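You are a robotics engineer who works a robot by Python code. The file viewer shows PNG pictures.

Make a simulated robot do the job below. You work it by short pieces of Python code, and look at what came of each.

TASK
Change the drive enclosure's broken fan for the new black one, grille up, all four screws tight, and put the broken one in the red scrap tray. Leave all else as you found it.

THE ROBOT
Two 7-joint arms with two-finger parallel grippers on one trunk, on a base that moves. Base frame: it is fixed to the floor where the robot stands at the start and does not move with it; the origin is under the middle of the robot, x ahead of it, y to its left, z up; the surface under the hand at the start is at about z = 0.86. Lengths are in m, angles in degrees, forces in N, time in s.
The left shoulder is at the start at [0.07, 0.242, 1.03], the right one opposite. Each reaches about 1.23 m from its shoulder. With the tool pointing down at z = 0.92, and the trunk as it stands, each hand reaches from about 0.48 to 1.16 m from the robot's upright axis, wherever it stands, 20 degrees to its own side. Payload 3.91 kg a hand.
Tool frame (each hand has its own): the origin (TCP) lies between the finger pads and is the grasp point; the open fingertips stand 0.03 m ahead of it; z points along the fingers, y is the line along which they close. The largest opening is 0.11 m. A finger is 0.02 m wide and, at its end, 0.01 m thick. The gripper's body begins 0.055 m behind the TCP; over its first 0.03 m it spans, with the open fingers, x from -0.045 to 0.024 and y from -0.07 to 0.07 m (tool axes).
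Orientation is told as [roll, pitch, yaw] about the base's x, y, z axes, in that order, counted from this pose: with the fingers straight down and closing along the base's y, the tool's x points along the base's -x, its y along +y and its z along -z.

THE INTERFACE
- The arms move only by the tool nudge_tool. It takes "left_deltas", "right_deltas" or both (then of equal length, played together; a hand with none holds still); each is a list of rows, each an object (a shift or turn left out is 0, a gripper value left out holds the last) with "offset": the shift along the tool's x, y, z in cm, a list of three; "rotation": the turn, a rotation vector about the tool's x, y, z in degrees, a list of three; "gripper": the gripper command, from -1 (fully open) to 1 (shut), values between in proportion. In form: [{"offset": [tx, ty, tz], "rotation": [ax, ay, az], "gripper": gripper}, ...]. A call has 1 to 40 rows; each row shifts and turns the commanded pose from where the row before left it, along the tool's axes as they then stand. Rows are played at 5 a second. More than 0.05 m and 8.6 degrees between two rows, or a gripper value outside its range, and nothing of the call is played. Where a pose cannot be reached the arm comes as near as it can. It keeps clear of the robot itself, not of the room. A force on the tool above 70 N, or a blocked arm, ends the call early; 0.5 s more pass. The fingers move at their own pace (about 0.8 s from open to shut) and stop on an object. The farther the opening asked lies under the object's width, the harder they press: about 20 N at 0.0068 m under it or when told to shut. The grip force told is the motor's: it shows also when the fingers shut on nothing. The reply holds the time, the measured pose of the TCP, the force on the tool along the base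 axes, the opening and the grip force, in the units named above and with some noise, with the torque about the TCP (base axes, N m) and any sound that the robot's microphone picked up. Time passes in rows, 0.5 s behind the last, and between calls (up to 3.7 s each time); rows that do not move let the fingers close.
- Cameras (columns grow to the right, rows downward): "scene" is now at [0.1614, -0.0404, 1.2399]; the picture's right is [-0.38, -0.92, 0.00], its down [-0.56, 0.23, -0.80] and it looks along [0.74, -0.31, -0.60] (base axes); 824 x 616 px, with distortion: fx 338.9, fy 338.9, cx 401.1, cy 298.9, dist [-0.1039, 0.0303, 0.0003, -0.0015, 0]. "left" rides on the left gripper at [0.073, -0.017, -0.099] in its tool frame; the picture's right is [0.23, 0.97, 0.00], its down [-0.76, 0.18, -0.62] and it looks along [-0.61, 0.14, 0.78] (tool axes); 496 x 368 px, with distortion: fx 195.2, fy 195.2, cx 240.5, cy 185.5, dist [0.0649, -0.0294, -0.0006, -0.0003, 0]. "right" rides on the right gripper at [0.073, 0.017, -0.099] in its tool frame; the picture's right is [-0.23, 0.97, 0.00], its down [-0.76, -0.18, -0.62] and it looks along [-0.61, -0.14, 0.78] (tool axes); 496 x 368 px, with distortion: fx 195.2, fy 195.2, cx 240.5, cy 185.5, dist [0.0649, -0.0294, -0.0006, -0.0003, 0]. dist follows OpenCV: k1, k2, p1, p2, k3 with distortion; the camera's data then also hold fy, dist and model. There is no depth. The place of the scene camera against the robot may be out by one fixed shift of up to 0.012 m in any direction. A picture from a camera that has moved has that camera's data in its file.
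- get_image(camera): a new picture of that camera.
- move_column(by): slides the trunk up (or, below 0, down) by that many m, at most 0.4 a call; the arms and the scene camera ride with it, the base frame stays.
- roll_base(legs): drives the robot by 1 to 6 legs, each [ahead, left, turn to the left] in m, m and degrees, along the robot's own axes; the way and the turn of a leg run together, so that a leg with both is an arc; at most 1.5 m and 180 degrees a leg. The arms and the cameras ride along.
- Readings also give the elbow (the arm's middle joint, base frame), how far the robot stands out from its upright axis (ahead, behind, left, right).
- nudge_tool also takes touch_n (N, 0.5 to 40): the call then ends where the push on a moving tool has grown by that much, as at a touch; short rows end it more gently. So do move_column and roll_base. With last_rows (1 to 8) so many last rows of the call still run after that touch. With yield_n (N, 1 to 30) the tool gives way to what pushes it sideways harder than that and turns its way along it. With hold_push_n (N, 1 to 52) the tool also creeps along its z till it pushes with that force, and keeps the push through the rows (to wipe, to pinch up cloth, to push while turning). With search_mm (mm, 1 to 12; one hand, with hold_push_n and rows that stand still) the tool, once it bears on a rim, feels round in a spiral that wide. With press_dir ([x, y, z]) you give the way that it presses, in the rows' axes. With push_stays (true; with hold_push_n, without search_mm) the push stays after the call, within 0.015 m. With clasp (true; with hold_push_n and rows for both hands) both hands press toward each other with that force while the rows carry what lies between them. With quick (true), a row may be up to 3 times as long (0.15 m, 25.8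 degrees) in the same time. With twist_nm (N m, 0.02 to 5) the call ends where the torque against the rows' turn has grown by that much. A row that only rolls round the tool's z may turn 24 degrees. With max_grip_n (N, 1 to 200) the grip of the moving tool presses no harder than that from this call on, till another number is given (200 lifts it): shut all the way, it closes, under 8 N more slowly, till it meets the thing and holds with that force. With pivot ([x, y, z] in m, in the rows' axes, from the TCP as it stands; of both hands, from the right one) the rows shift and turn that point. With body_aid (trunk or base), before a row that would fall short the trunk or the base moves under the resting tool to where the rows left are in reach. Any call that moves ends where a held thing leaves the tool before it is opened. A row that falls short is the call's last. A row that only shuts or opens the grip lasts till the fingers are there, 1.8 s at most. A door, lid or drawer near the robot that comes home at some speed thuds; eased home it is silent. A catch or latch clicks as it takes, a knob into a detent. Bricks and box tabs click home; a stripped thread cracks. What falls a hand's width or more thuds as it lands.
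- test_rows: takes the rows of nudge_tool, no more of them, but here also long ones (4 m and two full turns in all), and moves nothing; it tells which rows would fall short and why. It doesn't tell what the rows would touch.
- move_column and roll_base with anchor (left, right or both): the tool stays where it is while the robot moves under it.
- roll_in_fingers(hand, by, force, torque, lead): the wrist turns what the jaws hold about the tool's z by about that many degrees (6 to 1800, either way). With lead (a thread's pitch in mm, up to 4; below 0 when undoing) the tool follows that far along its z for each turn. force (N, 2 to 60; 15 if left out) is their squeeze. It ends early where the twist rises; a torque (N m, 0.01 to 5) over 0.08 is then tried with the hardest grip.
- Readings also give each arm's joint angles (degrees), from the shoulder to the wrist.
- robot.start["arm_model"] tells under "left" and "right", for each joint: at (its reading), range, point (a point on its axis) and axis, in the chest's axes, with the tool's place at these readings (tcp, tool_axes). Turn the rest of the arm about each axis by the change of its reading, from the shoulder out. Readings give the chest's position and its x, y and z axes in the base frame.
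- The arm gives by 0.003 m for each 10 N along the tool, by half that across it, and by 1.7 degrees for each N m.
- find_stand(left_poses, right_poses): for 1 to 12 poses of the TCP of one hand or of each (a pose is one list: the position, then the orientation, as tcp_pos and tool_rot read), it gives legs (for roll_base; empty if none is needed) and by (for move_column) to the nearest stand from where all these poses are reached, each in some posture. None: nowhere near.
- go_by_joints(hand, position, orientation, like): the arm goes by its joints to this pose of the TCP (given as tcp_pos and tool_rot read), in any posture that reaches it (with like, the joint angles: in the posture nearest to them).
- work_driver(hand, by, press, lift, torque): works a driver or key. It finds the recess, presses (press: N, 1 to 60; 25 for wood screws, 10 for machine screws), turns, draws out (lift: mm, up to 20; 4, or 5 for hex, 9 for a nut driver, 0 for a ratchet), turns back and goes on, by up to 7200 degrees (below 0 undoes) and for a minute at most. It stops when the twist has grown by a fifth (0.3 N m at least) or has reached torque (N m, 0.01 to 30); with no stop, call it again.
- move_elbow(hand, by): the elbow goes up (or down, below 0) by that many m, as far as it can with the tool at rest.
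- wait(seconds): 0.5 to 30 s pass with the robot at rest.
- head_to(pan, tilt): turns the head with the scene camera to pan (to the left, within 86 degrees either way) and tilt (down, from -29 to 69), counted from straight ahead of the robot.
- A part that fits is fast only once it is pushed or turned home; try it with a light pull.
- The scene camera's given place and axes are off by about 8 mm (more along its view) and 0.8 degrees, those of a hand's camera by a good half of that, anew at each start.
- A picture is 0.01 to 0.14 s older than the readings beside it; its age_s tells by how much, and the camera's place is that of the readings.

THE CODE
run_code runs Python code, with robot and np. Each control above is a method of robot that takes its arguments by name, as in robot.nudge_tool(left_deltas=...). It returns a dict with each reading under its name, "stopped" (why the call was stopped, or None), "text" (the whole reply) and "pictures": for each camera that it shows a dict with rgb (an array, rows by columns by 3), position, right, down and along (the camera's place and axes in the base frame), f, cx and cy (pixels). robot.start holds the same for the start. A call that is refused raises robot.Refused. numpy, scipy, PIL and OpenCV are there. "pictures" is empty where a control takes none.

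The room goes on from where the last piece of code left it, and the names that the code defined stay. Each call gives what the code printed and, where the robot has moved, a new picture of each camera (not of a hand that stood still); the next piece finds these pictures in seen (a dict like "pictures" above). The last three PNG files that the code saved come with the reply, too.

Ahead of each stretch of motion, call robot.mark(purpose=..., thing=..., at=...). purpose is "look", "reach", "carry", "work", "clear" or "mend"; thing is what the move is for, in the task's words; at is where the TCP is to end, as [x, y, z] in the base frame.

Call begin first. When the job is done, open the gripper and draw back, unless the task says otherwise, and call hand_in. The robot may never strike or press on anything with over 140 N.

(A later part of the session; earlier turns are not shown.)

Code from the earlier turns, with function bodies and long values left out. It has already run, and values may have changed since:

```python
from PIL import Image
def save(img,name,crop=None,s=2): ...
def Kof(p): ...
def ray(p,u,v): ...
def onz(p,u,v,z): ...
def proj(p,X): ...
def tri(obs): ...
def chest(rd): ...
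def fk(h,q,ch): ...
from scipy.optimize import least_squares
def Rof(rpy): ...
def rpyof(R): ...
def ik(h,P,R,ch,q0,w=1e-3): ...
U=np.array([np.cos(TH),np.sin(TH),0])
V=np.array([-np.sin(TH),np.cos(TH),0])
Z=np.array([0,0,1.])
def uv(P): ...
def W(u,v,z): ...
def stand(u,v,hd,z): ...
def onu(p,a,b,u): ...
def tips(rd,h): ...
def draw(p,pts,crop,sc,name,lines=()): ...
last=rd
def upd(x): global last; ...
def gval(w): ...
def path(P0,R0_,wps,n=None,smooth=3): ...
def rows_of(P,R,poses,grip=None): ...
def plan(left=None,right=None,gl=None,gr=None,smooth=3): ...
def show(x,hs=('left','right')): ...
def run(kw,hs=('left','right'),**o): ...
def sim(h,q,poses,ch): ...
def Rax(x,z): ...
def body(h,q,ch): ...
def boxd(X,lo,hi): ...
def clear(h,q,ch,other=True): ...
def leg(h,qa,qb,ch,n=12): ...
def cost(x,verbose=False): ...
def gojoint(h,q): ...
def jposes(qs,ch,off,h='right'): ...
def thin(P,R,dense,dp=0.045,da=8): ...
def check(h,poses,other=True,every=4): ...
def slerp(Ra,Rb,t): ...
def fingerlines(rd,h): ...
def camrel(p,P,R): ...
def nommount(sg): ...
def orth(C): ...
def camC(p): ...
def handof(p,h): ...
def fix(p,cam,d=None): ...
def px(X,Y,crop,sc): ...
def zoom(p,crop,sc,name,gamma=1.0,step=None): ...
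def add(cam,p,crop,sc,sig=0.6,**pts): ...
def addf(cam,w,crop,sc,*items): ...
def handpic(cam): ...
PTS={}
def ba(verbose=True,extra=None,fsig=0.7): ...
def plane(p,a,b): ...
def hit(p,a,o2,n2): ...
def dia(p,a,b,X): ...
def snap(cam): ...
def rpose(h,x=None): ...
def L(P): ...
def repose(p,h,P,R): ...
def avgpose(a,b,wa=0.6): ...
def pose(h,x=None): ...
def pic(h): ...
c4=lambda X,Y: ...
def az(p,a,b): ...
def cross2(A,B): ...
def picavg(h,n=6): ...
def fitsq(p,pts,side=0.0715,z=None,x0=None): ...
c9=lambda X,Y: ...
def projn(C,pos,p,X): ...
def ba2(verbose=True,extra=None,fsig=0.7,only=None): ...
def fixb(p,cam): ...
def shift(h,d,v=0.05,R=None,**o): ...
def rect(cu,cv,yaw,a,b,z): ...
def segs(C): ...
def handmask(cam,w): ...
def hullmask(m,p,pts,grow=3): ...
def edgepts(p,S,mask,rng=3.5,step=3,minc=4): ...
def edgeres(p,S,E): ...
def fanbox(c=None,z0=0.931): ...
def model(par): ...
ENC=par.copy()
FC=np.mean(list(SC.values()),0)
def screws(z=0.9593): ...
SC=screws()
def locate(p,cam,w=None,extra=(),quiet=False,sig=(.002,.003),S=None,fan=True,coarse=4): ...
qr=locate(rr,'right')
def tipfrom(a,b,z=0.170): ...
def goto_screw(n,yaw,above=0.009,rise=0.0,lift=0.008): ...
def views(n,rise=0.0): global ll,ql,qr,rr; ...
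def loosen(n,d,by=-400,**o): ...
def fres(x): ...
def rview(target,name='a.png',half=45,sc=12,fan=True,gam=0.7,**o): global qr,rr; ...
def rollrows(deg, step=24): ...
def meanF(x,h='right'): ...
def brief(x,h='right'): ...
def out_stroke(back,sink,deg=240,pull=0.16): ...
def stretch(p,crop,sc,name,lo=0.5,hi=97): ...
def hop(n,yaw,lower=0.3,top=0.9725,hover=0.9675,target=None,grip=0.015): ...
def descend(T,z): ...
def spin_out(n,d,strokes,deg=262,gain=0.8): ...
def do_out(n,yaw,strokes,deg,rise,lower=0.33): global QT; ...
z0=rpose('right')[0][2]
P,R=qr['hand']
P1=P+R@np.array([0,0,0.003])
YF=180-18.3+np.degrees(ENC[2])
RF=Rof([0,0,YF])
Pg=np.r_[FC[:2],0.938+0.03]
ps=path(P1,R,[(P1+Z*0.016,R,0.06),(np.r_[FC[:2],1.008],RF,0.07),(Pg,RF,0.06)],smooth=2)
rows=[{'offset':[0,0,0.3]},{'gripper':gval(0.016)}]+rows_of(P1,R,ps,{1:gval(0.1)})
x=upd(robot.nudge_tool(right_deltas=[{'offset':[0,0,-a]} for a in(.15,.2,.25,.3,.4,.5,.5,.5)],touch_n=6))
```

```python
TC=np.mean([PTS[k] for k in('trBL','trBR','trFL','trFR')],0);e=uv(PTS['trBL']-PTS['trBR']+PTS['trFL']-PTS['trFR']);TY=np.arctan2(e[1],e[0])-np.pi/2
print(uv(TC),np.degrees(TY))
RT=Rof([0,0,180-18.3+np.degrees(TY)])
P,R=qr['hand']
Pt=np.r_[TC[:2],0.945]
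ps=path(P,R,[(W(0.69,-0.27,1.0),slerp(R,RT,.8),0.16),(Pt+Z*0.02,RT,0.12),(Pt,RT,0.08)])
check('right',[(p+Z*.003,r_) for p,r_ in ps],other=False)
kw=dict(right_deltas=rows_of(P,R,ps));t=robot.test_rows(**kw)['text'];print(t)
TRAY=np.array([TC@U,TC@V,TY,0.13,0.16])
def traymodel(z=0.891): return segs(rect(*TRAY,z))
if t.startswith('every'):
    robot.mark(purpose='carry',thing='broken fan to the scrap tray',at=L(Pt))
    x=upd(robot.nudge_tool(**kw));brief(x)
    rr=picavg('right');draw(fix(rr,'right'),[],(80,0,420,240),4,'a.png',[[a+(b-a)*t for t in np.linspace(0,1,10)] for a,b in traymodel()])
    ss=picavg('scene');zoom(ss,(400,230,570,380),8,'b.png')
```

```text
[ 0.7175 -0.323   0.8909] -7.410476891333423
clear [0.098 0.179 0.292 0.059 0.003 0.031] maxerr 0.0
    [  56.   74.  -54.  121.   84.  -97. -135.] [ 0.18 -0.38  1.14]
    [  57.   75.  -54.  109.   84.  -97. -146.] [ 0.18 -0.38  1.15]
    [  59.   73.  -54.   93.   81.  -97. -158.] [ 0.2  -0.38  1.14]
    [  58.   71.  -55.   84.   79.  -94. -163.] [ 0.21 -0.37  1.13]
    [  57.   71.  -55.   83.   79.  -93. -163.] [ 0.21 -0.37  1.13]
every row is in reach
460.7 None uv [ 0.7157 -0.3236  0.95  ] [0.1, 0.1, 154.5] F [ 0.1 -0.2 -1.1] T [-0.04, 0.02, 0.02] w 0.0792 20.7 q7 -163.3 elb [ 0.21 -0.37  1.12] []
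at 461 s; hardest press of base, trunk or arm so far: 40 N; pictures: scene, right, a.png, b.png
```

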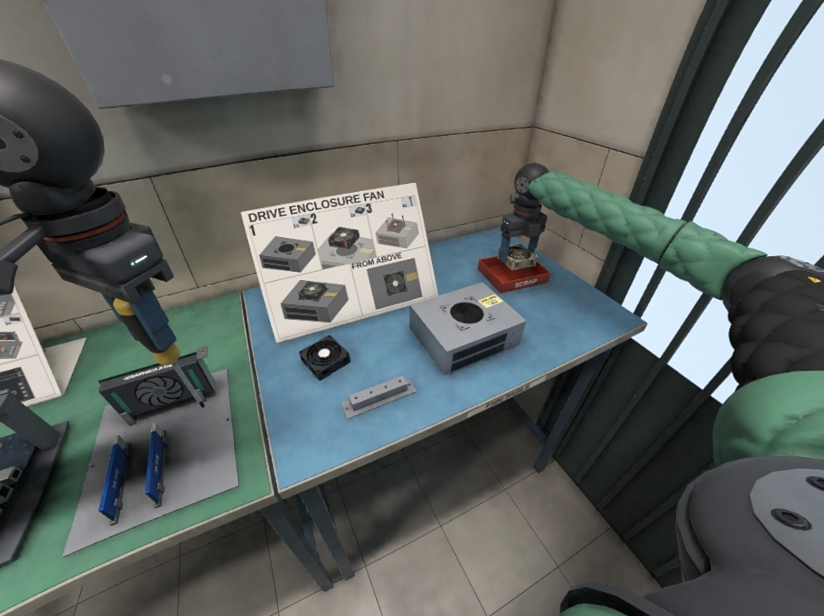

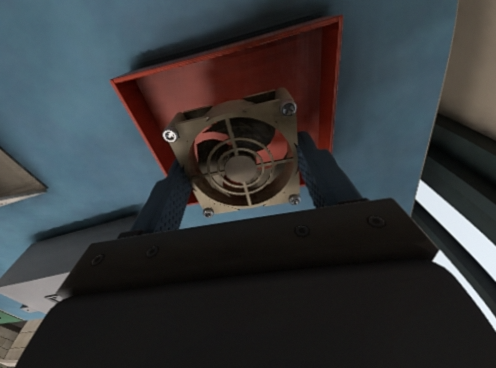

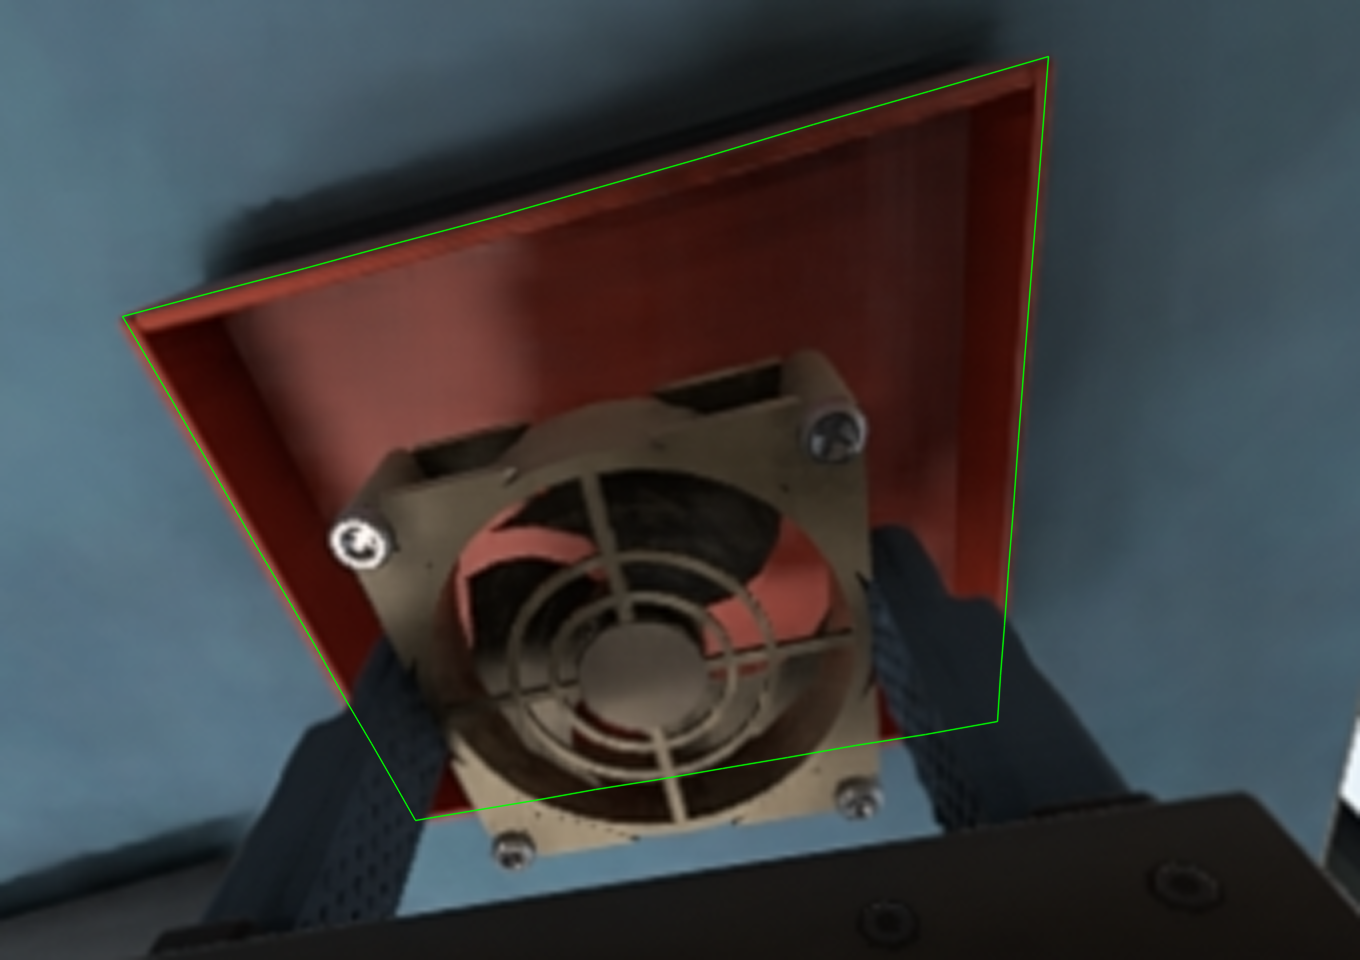

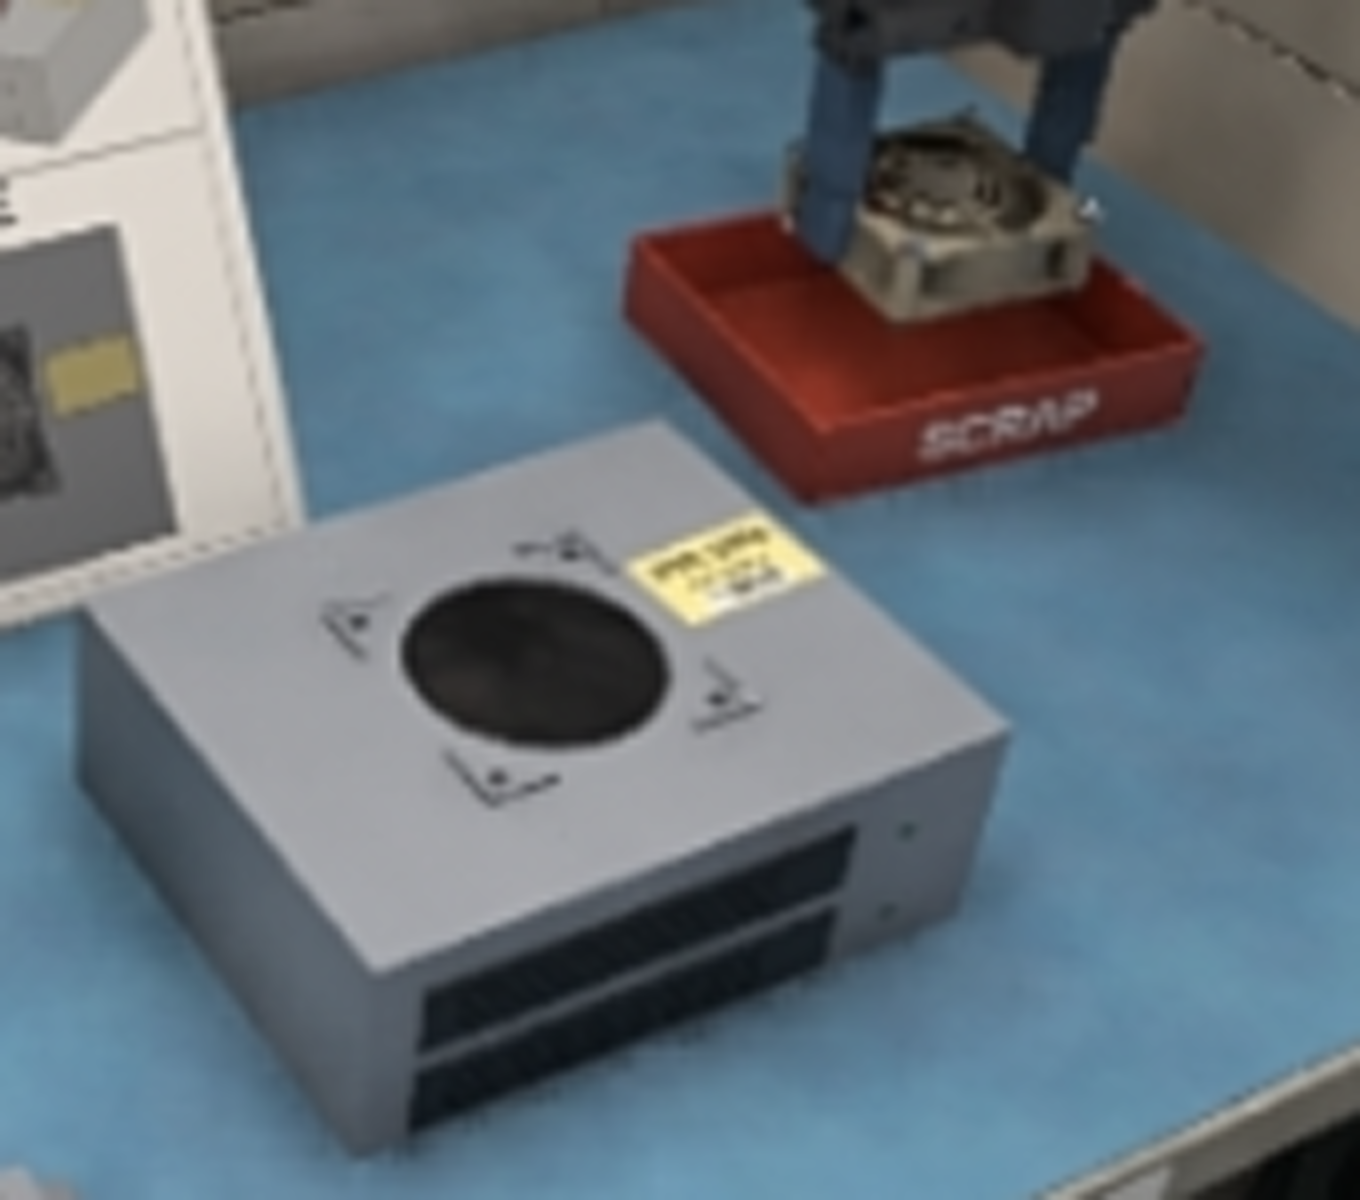

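```python
robot.mark(purpose='carry',thing='broken fan into the scrap tray',at=L(np.r_[TC[:2],0.903]))
x=upd(robot.nudge_tool(right_deltas=[{'offset':[0,0,a]} for a in(.5,.5,.5,.5,.5,.5,.4,.3,.25)+(.15,)*12],touch_n=3));brief(x)
rr=picavg('right');draw(fix(rr,'right'),[],(130,60,350,240),6,'a.png',[[a+(b-a)*t for t in np.linspace(0,1,10)] for a,b in traymodel()])
```

```text
465.0 stopped in row 18 (right hand): the force on the tool changed by as much as was asked; the commanded pose now lies on the row's line, as far along as the tool got uv [ 0.7165 -0.3244  0.9003] [0.0, 0.1, 154.5] F [ 0.5  0.8 -0.4] T [0.04, -0.01, -0.01] w 0.0792 19.7 q7 -163.6 elb [ 0.21 -0.36  1.11] ["stopped in row 18 (right hand): the force on the tool changed by as much as was asked; the commanded pose now lies on the row's line, as far along as the tool got"]
at 465 s; hardest press of base, trunk or arm so far: 40 N; pictures: scene, right, a.png
```

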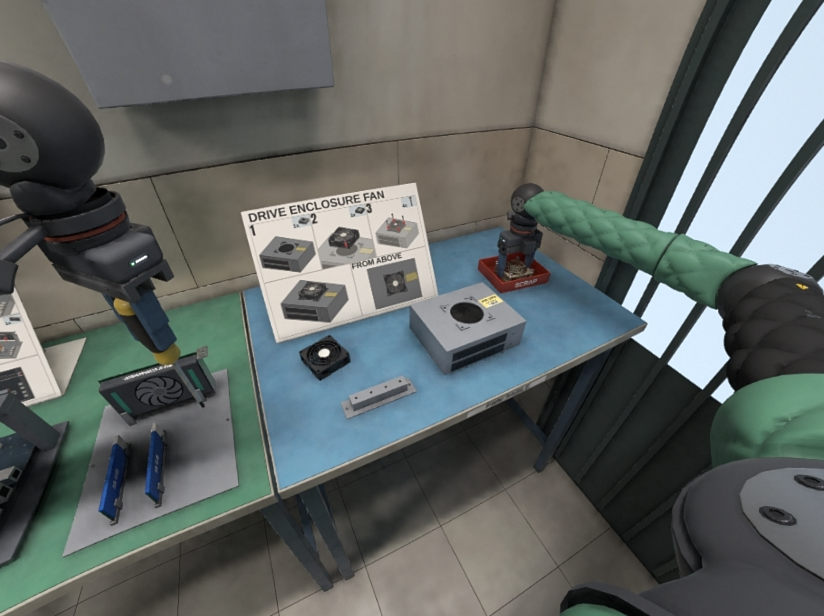

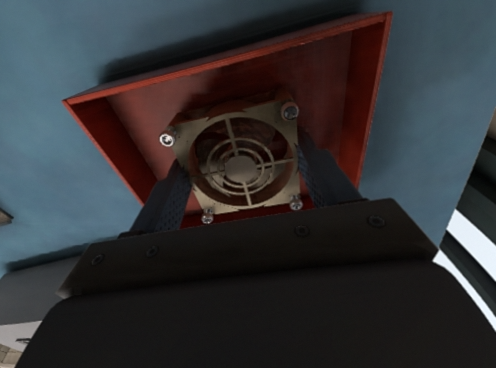

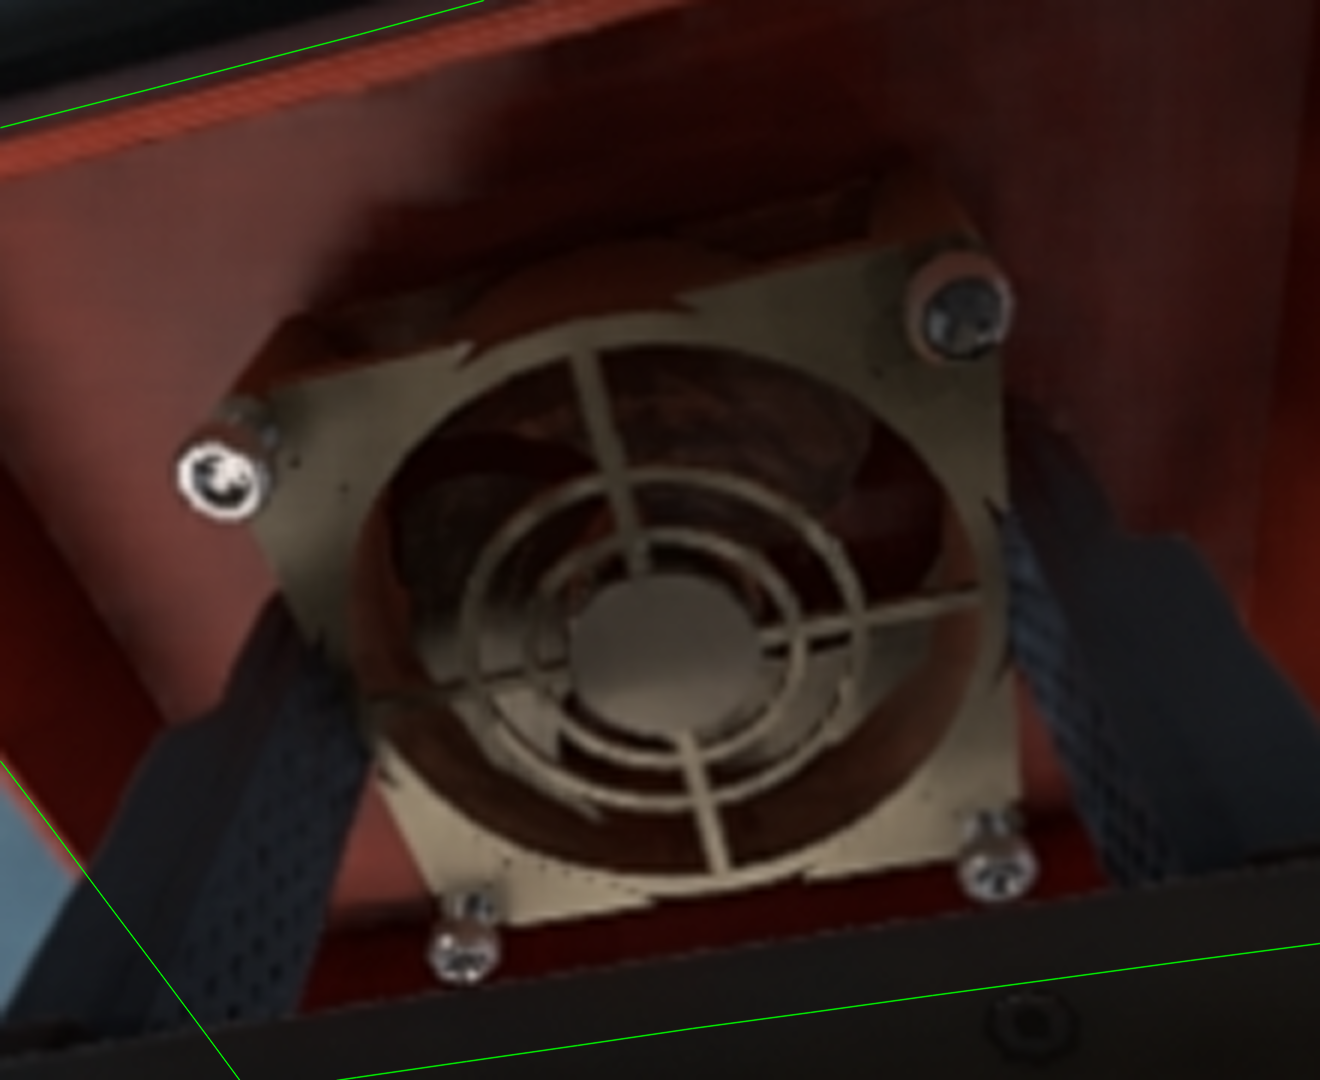

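```python
rTray=rr;rdTray=last
NF=np.mean([PTS[k] for k in('nBL','nBR','nFL','nFR')],0);print(uv(NF))
P,R=pose('right');RN=Rof([0,0,178.2])
Pt=np.r_[NF[:2],0.955]
ps=path(P,R,[(P+Z*0.05,R,0.12),(W(0.68,-0.2,1.01),slerp(R,RN,.2),0.22),(W(0.63,0.15,1.01),RN,0.22),(Pt,RN,0.15)])
check('right',ps,other=False)
kw=dict(right_deltas=[{'gripper':gval(0.097)}]+rows_of(P,R,ps,{5:gval(0.104)}));t=robot.test_rows(**kw)['text'];print(t)
if t.startswith('every'):
    robot.mark(purpose='reach',thing='new black fan',at=L(Pt))
    x=upd(robot.nudge_tool(**kw));brief(x)
    rN=picavg('right');zoom(rN,(170,60,320,210),9,'a.png',0.6)
```

```text
[0.6399 0.2568 0.8819]
clear [ 0.107  0.179  0.19   0.006  0.002 -0.005] maxerr 0.0
    [  55.   70.  -54.   83.   78.  -91. -164.] [ 0.21 -0.37  1.11]
    [  58.   72.  -53.   93.   81.  -97. -158.] [ 0.21 -0.37  1.12]
    [  60.   67.  -53.  108.   82. -102. -147.] [ 0.24 -0.36  1.11]
    [  62.   56.  -56.  117.   81. -106. -138.] [ 0.33 -0.3   1.08]
    [  63.   44.  -61.  117.   77. -107. -130.] [ 0.4  -0.22  1.04]
    [  62.   38.  -63.  115.   74. -107. -128.] [ 0.43 -0.18  1.02]
every row is in reach
470.4 None uv [0.6425 0.257  0.9528] [0.4, 0.1, 177.9] F [ 0.  -0.5  0.8] T [-0.03, 0.05, -0.01] w 0.1042 0.0 q7 -126.4 elb [ 0.43 -0.19  1.06] []
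at 470 s; hardest press of base, trunk or arm so far: 40 N; pictures: scene, right, a.png
```

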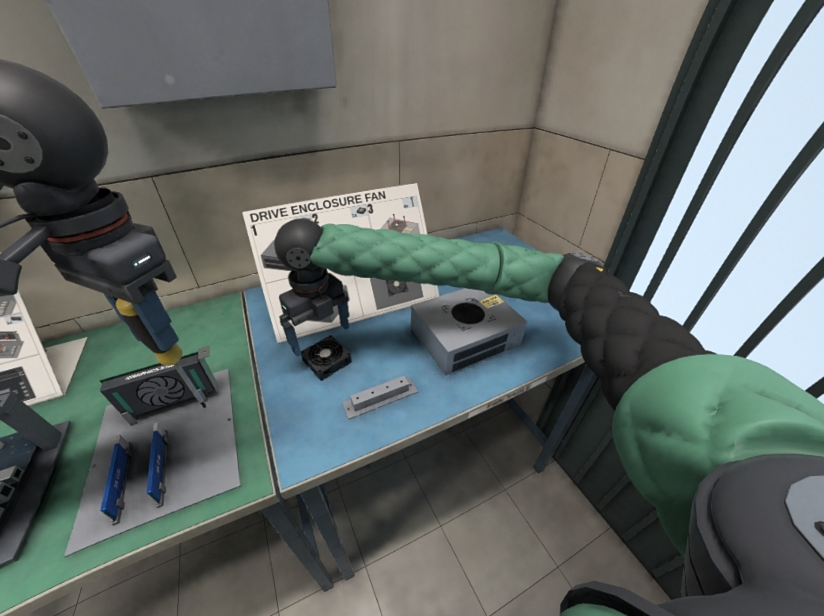

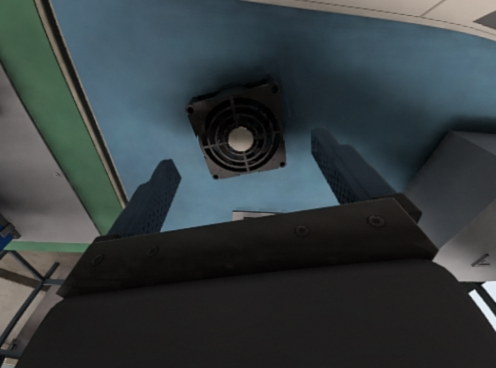

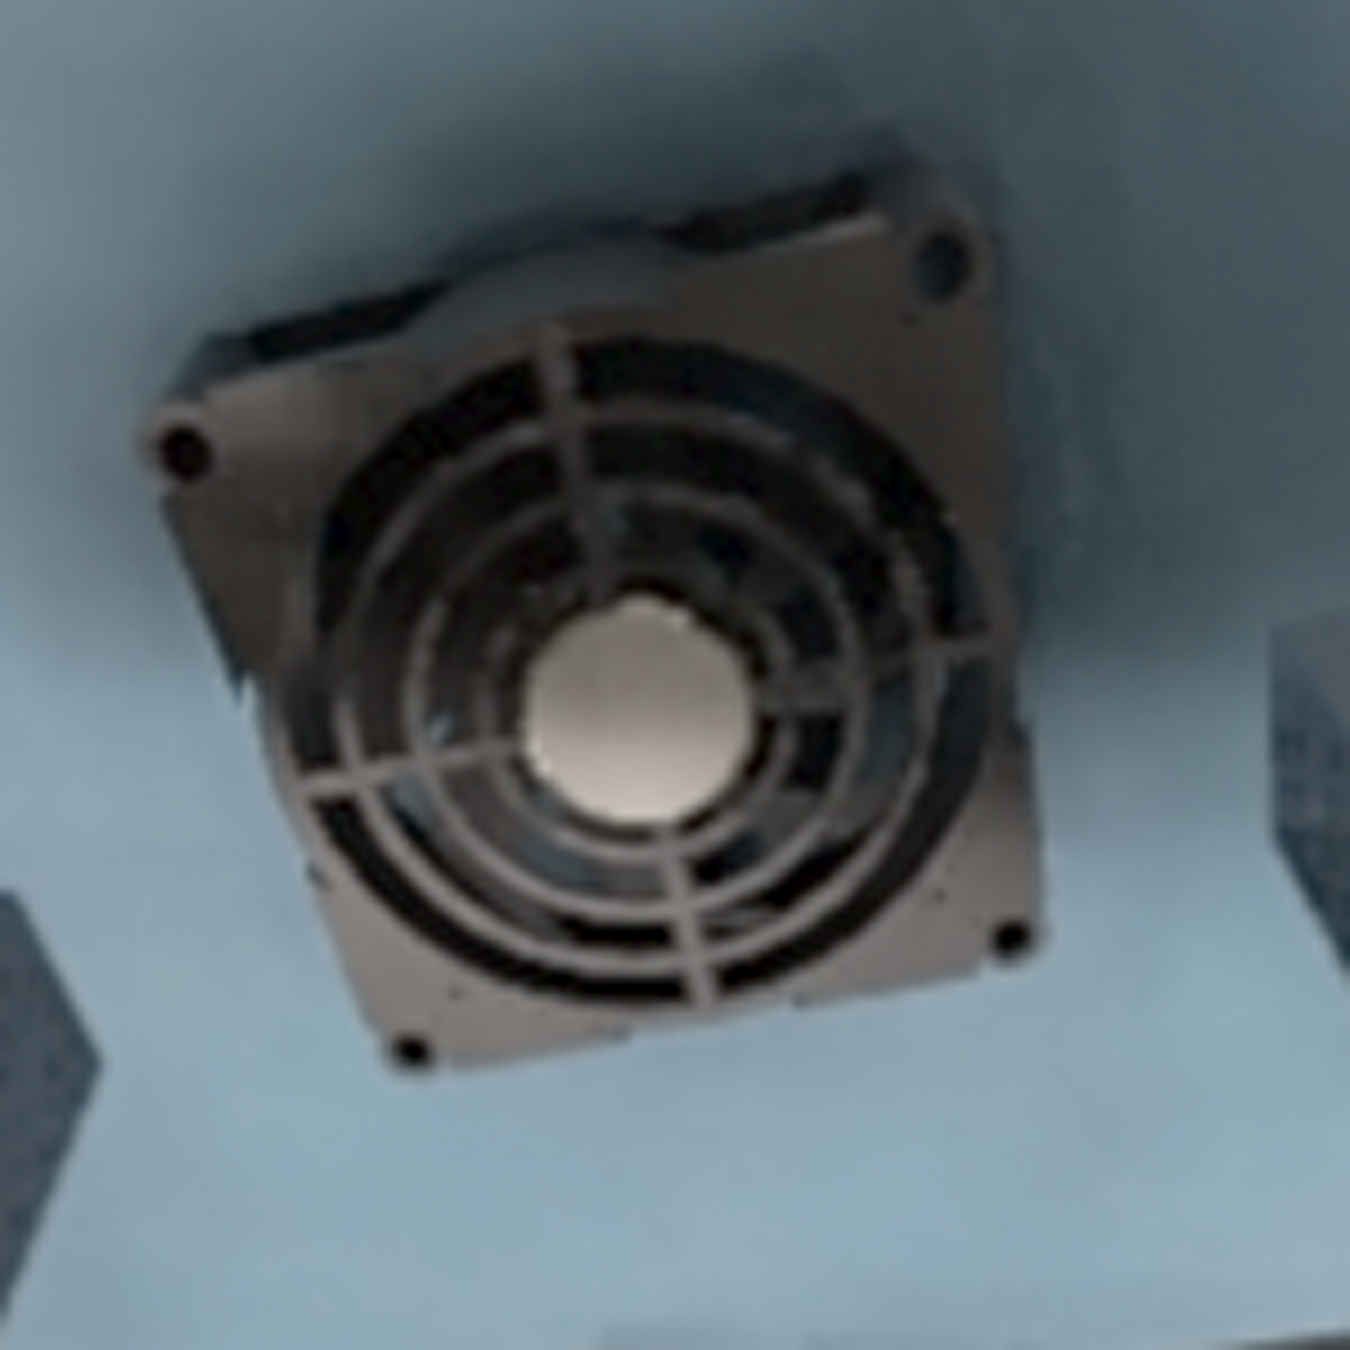

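```python
def fitsq2(p,pts,side=0.0715,x0=None,z=None):
    """pts: 4 px (any may be None) going round; p: picture. fit centre x,y,z and yaw in the picture's own frame"""
    def C(x):
        c,s_=np.cos(x[3]),np.sin(x[3]);zz=x[2] if z is None else z
        return np.array([[x[0]+side/2*(a*c-b*s_),x[1]+side/2*(a*s_+b*c),zz] for a,b in[(1,1),(1,-1),(-1,-1),(-1,1)]])
    ok=[i for i in range(4) if pts[i] is not None]
    o=least_squares(lambda x:np.ravel(proj(p,C(x)[ok])-np.array([pts[i] for i in ok])),x0,x_scale=[.001,.001,.001,.01])
    return o.x,C(o.x),o.fun.round(2)
cN=lambda X,Y:px(X,Y,(170,60),9)
pN=fix(rN,'right')
for sd in(0.071,0.0715):
    xs,CN,res=fitsq2(pN,[cN(184,453),cN(941,264),cN(1011,935),cN(411,1050)],sd,[*NF,0]);print(uv(xs[:3]),np.degrees(xs[3]),res)
P,R=handof(rN,'right');print(R.T@(xs[:3]-P),uv(P))
RN=Rof([0,0,180+np.degrees(xs[3])]);Pt=xs[:3]+Z*0.0125
ps=path(P,R,[(Pt+Z*.03,RN,0.1),(Pt,RN,0.06)],smooth=2)
ch=chest(last);q=np.array(last['right_joint angles']);off=rpose('right')[0]-fk('right',q,ch)[0]
q,e=ik('right',Pt-off,RN,ch,q);print(q,uv(fk('right',q,ch)[2]))
```

```text
[0.6391 0.2563 0.8847] -2.2180391197262432 [-0.02 -0.3  -0.21  0.07  0.02  0.18  0.29  0.09]
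[0.6385 0.2563 0.8835] -2.21803910091398 [-0.02 -0.3  -0.21  0.07  0.02  0.18  0.29  0.09]
[-0.0045 -0.0011  0.069 ] [0.6428 0.2569 0.9525]
[  63.6359   40.9058  -71.6858  114.2025   72.2071  -98.2448 -127.3173] [[ 0.0266  0.2218  1.2149]
 [ 0.0265  0.1351  1.2149]
 [ 0.1364  0.0287  1.1606]
 [ 0.4186 -0.1928  1.0341]
 [ 0.5093 -0.0567  1.0458]
 [ 0.631   0.2564  1.0946]
 [ 0.631   0.2564  1.0397]]
at 470 s; hardest press of base, trunk or arm so far: 40 N; pictures: none, as the robot has not moved
```

```python
Pt=xs[:3]+Z*0.013+W(0.0003,0,0)
ps=path(P,R,[(Pt+Z*.03,RN,0.1),(Pt,RN,0.06)],smooth=2)
robot.mark(purpose='reach',thing='new black fan',at=L(Pt))
x=upd(robot.nudge_tool(right_deltas=rows_of(P,R,ps,{0:gval(0.096)})+[{'gripper':1}]));brief(x)
if not x['stopped'] and 0.077<x['right_grip_width']<0.082:
    P,R=pose('right')
    Pt=np.r_[FC[:2],0.931+0.038+0.003+0.016]
    ps=path(P,R,[(P+Z*0.03,R,0.1),(W(0.615,0.17,0.995),slerp(R,RF,.4),0.18),(Pt+Z*0.008+V*0.02,RF,0.18),(Pt,RF,0.08)])
    print([uv(p).round(3).tolist() for p,_ in ps])
    robot.mark(purpose='carry',thing='new black fan to the enclosure',at=L(Pt))
    x=upd(robot.nudge_tool(right_deltas=rows_of(P,R,ps)));brief(x)
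    P,R=pose('right')
    held=[P+R@np.array([a*.042,b*.042,c]) for a in(-1,1) for b in(-1,1) for c in(.011,.04)]
    rr=picavg('right');qr=locate(rr,'right',extra=[held],sig=(.004,.003),fan=False)
    zoom(rr,(155,70,315,230),9,'a.png',0.55)
```

```text
476.5 None uv [0.6388 0.2625 0.9123] [-3.4, 0.4, 178.0] F [-1.  15.1 37.9] T [1.73, 0.04, -0.14] w 0.0681 20.2 q7 -128.2 elb [ 0.42 -0.19  1.03] []
at 477 s; hardest press of base, trunk or arm so far: 40 N; pictures: scene, right
```

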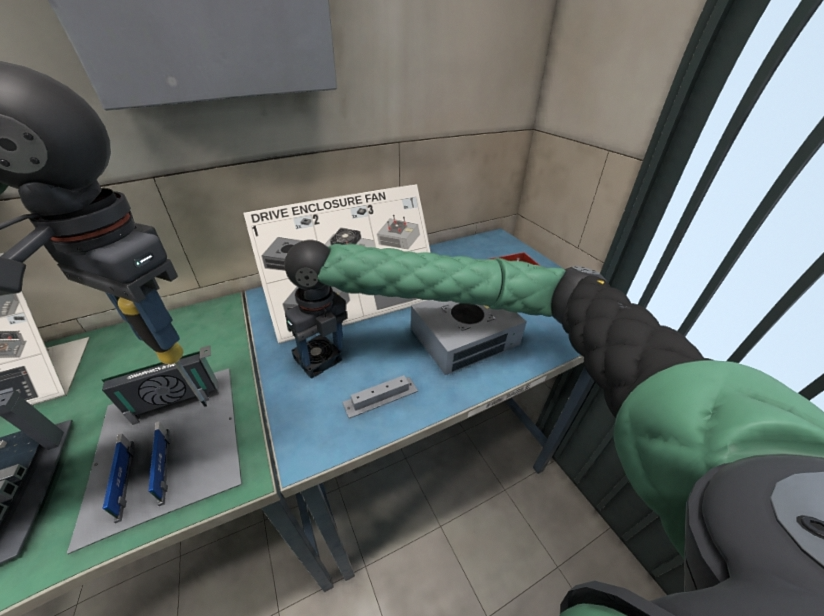

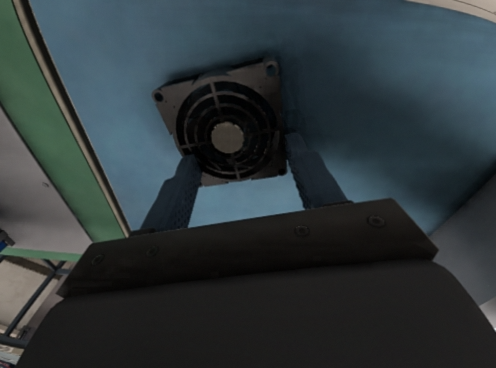

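```python
print([ (np.round(r_['offset'],2).tolist(),np.round(r_['rotation'],2).tolist(),r_.get('gripper')) for r_ in rows_of(P,R,ps,{0:gval(0.096)})])
rBad=picavg('right',3)
robot.mark(purpose='mend',thing='new black fan (finger off its top)',at=L(rpose('right')[0]+Z*0.018))
x=upd(robot.nudge_tool(right_deltas=[{'offset':[0,0,-1.2],'gripper':gval(0.0715)},{'offset':[0,0,-1.2]},{'offset':[0,0,-0.8]},{},{'gripper':gval(0.104)}]));brief(x)
rN=picavg('right');zoom(rN,(140,50,320,220),8,'a.png',0.55);zoom(rBad,(140,50,320,220),8,'b.png',0.55)
```

```text
[([-0.15, -0.03, 0.94], [0.14, -0.06, 0.04], -0.7454545454545456), ([-0.2, -0.03, 1.66], [0.19, -0.08, 0.06], None), ([-0.06, -0.01, 1.29], [0.05, -0.02, 0.02], None), ([0.0, 0.0, 1.14], [0.0, 0.0, 0.0], None), ([0.0, 0.0, 0.57], [0.0, 0.0, 0.0], None)]
480.0 None uv [0.6393 0.2578 0.9285] [0.2, -0.1, 177.9] F [-0.01  0.   -0.11] T [0.03, -0.02, -0.01] w 0.1038 0.1 q7 -126.6 elb [ 0.42 -0.19  1.05] []
at 480 s; hardest press of base, trunk or arm so far: 40 N; pictures: scene, right, a.png, b.png
```

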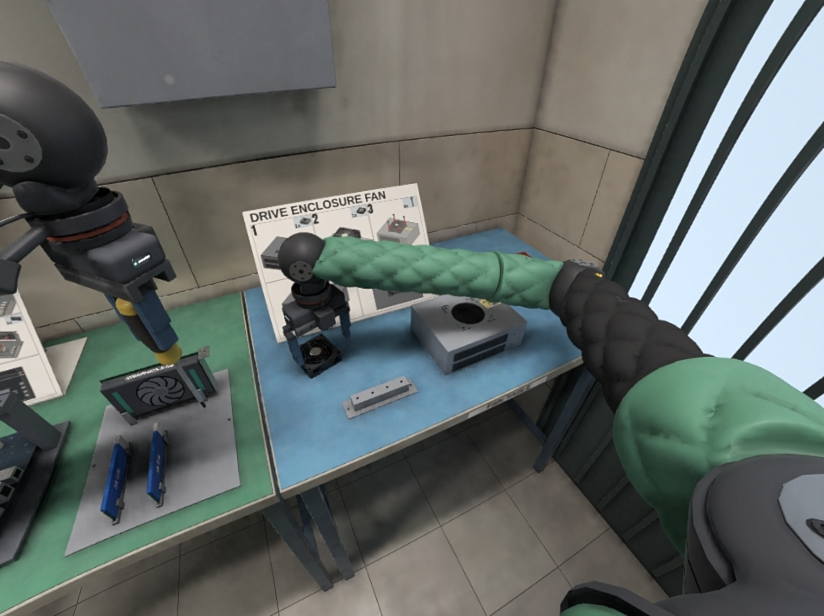

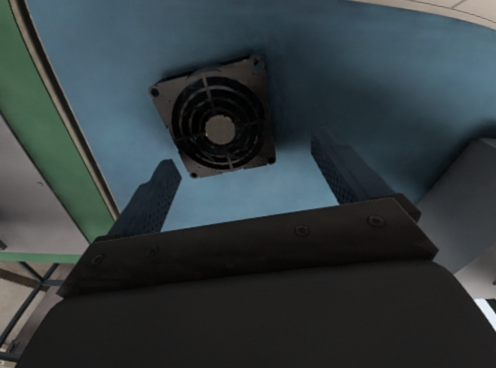

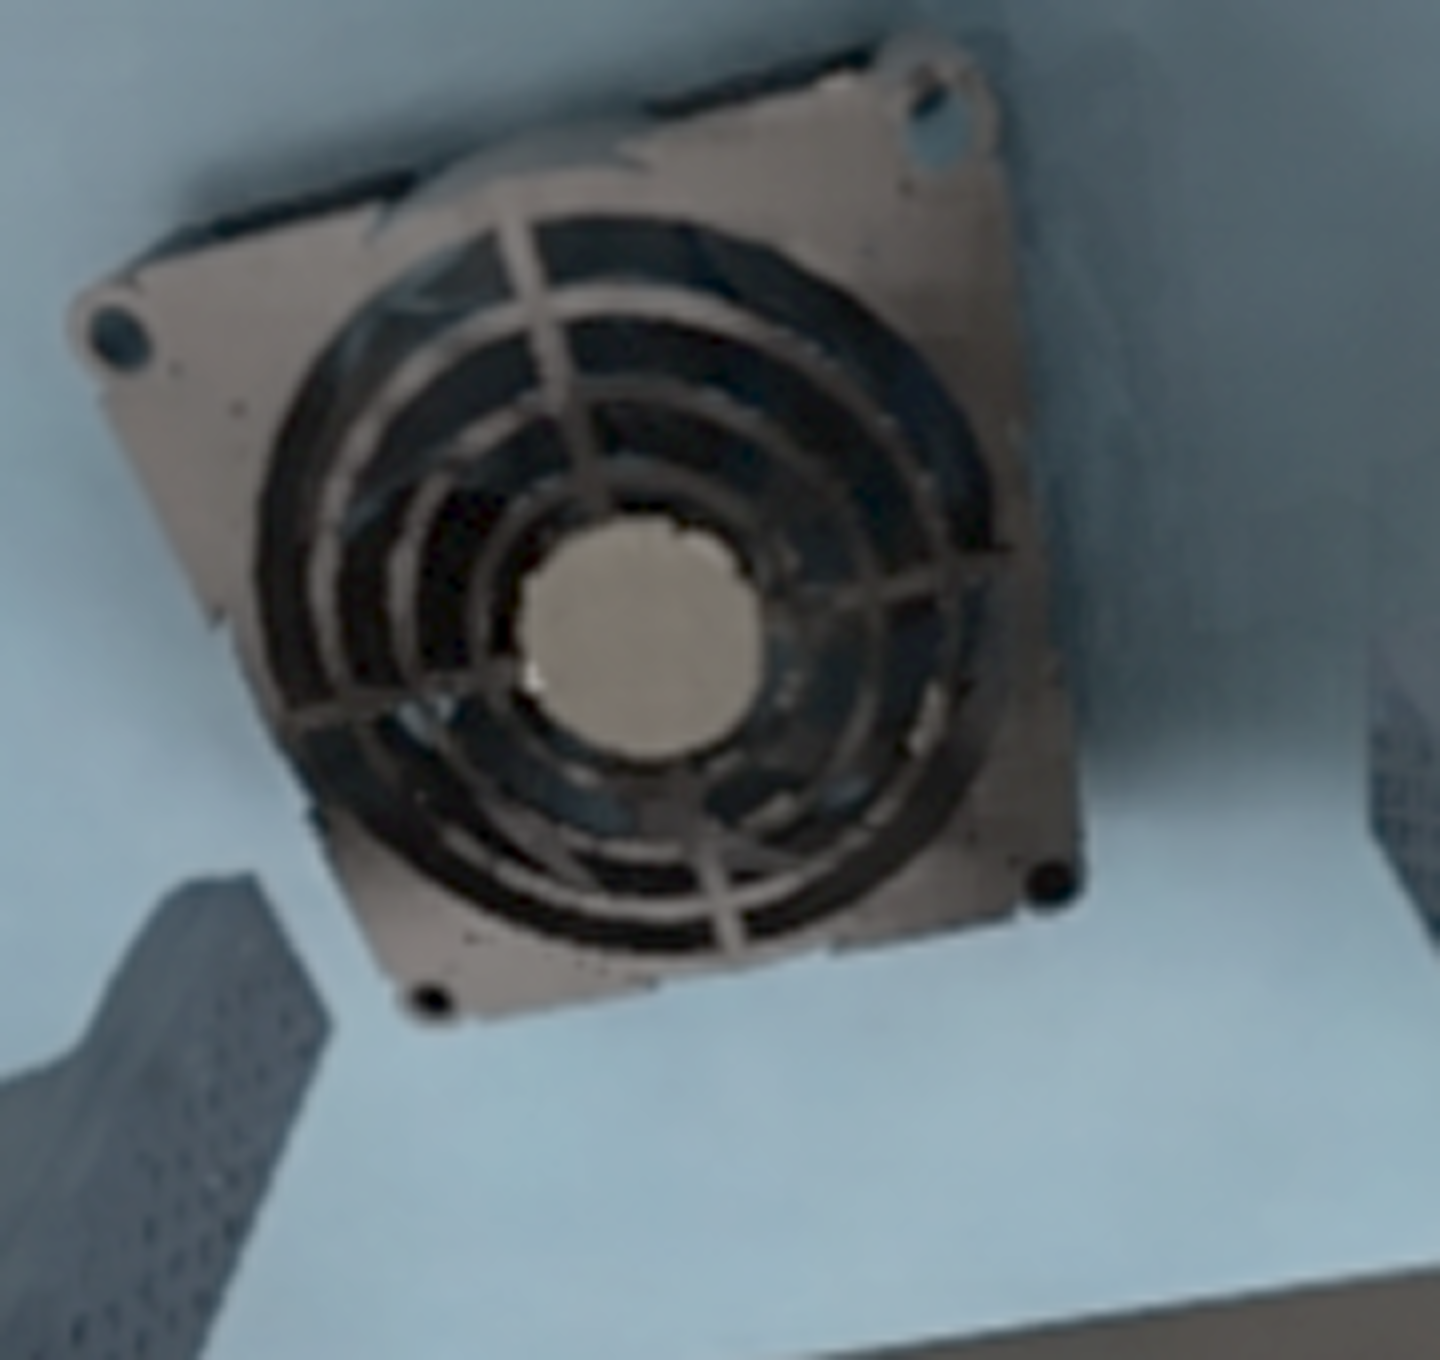

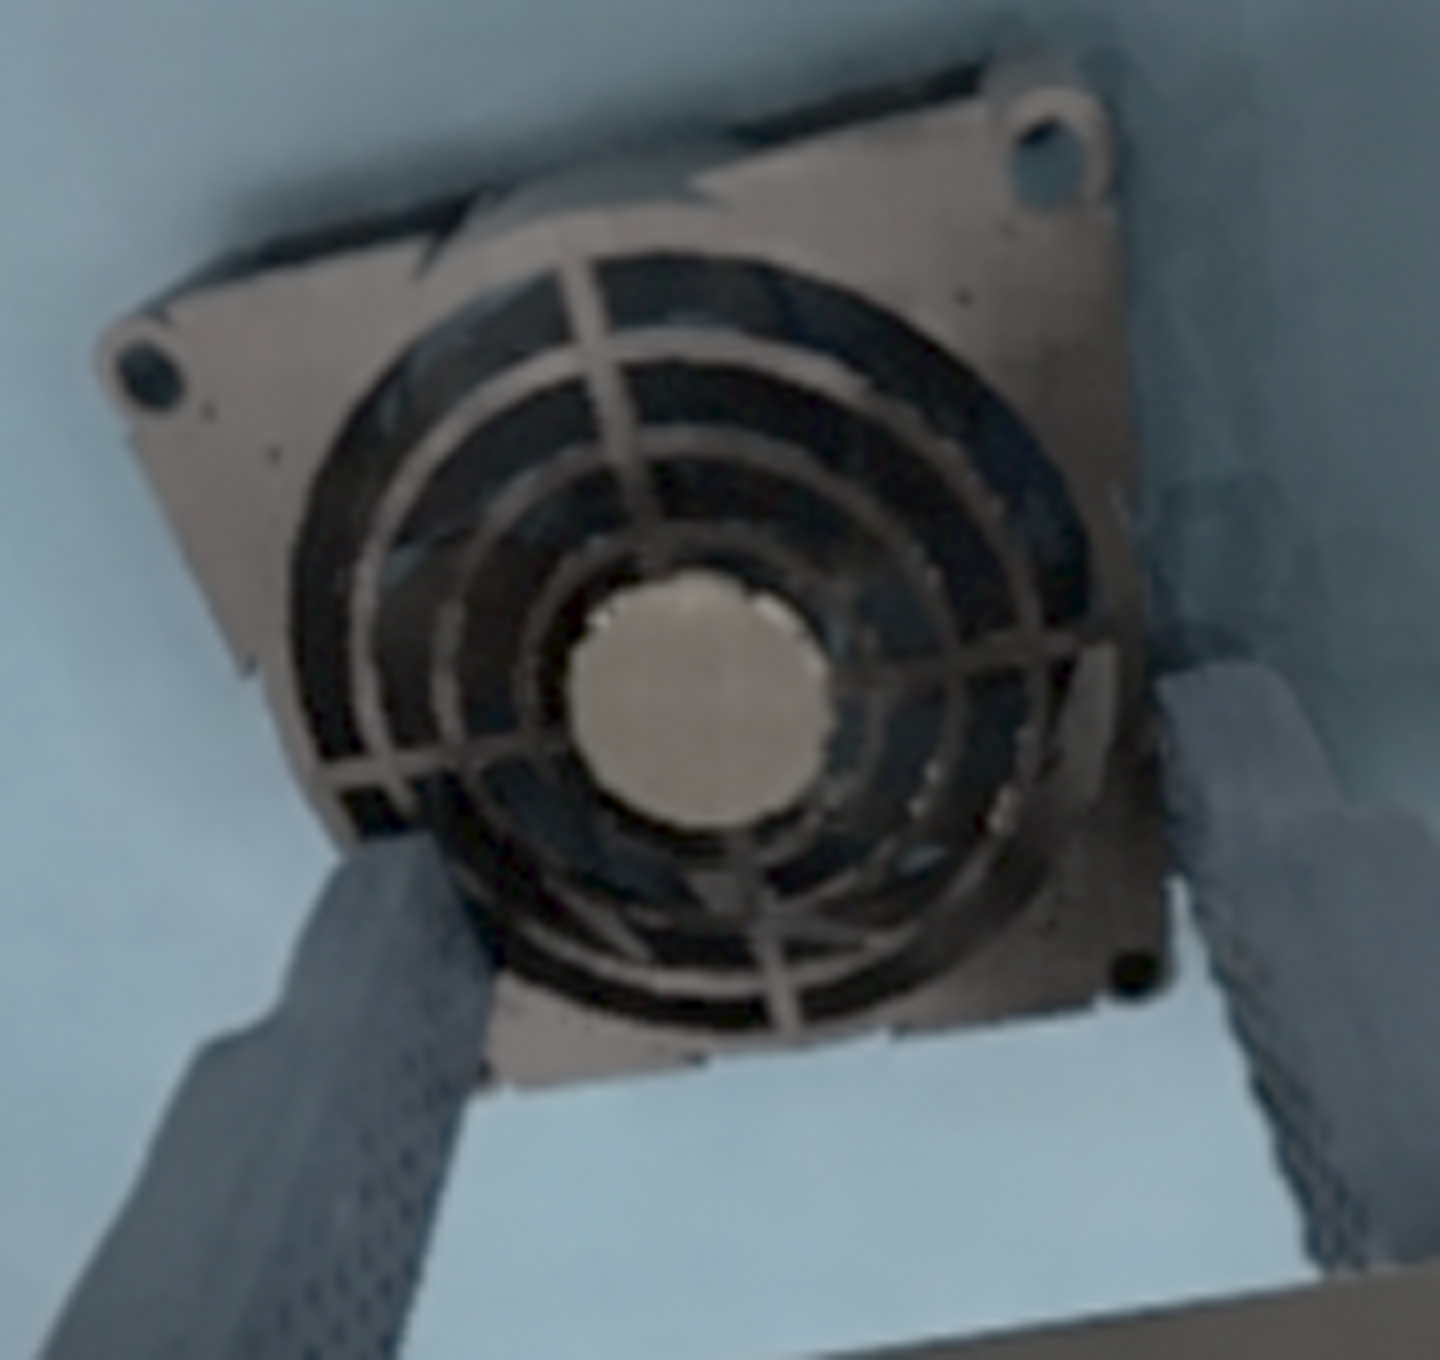

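```python
import inspect
print(NF)
pts=[px(*q,(140,50),8) for q in [(120,337),(941,129),(1050,885),(429,1000)]]
print(pts)
```

```text
[0.6882 0.0429 0.8819]
[(154.5625, 91.6875), (257.1875, 65.6875), (270.8125, 160.1875), (193.1875, 174.5625)]
at 480 s; hardest press of base, trunk or arm so far: 40 N; pictures: none, as the robot has not moved
```

```python
pf=fix(rN,'right')
P,R=handof(rN,'right');print(uv(P),rpyof(R),P)
best=None
for k in range(4):
  for d in (1,-1):
    pp=[pts[(k+d*i)%4] for i in range(4)]
    x,C,res=fitsq2(pf,pp,0.0715,[*NF,0])
    if abs(x[3])<0.8 and np.abs(res).max()<5: print(k,d,x.round(4),np.degrees(x[3]),res,uv(x[:3]), (R.T@(x[:3]-P)).round(4));best=(x,C)
zoom(rN,(100,20,340,240),4,'a.png',0.6)
Image.fromarray(rN['rgb']).resize((992,736)).save('b.png')
```

```text
[0.6396 0.258  0.9285] [  0.1549  -0.141  177.8848] [0.6882 0.0441 0.9285]
0 1 [ 0.7063  0.0558  0.8839 -0.044 ] -2.5224631853505195 [-0.03 -0.03  0.06 -0.03 -0.21 -0.01  0.16  0.11] [0.6531 0.2747 0.8839] [ 0.0178 -0.0125  0.0445]
at 480 s; hardest press of base, trunk or arm so far: 40 N; pictures: a.png, b.png
```

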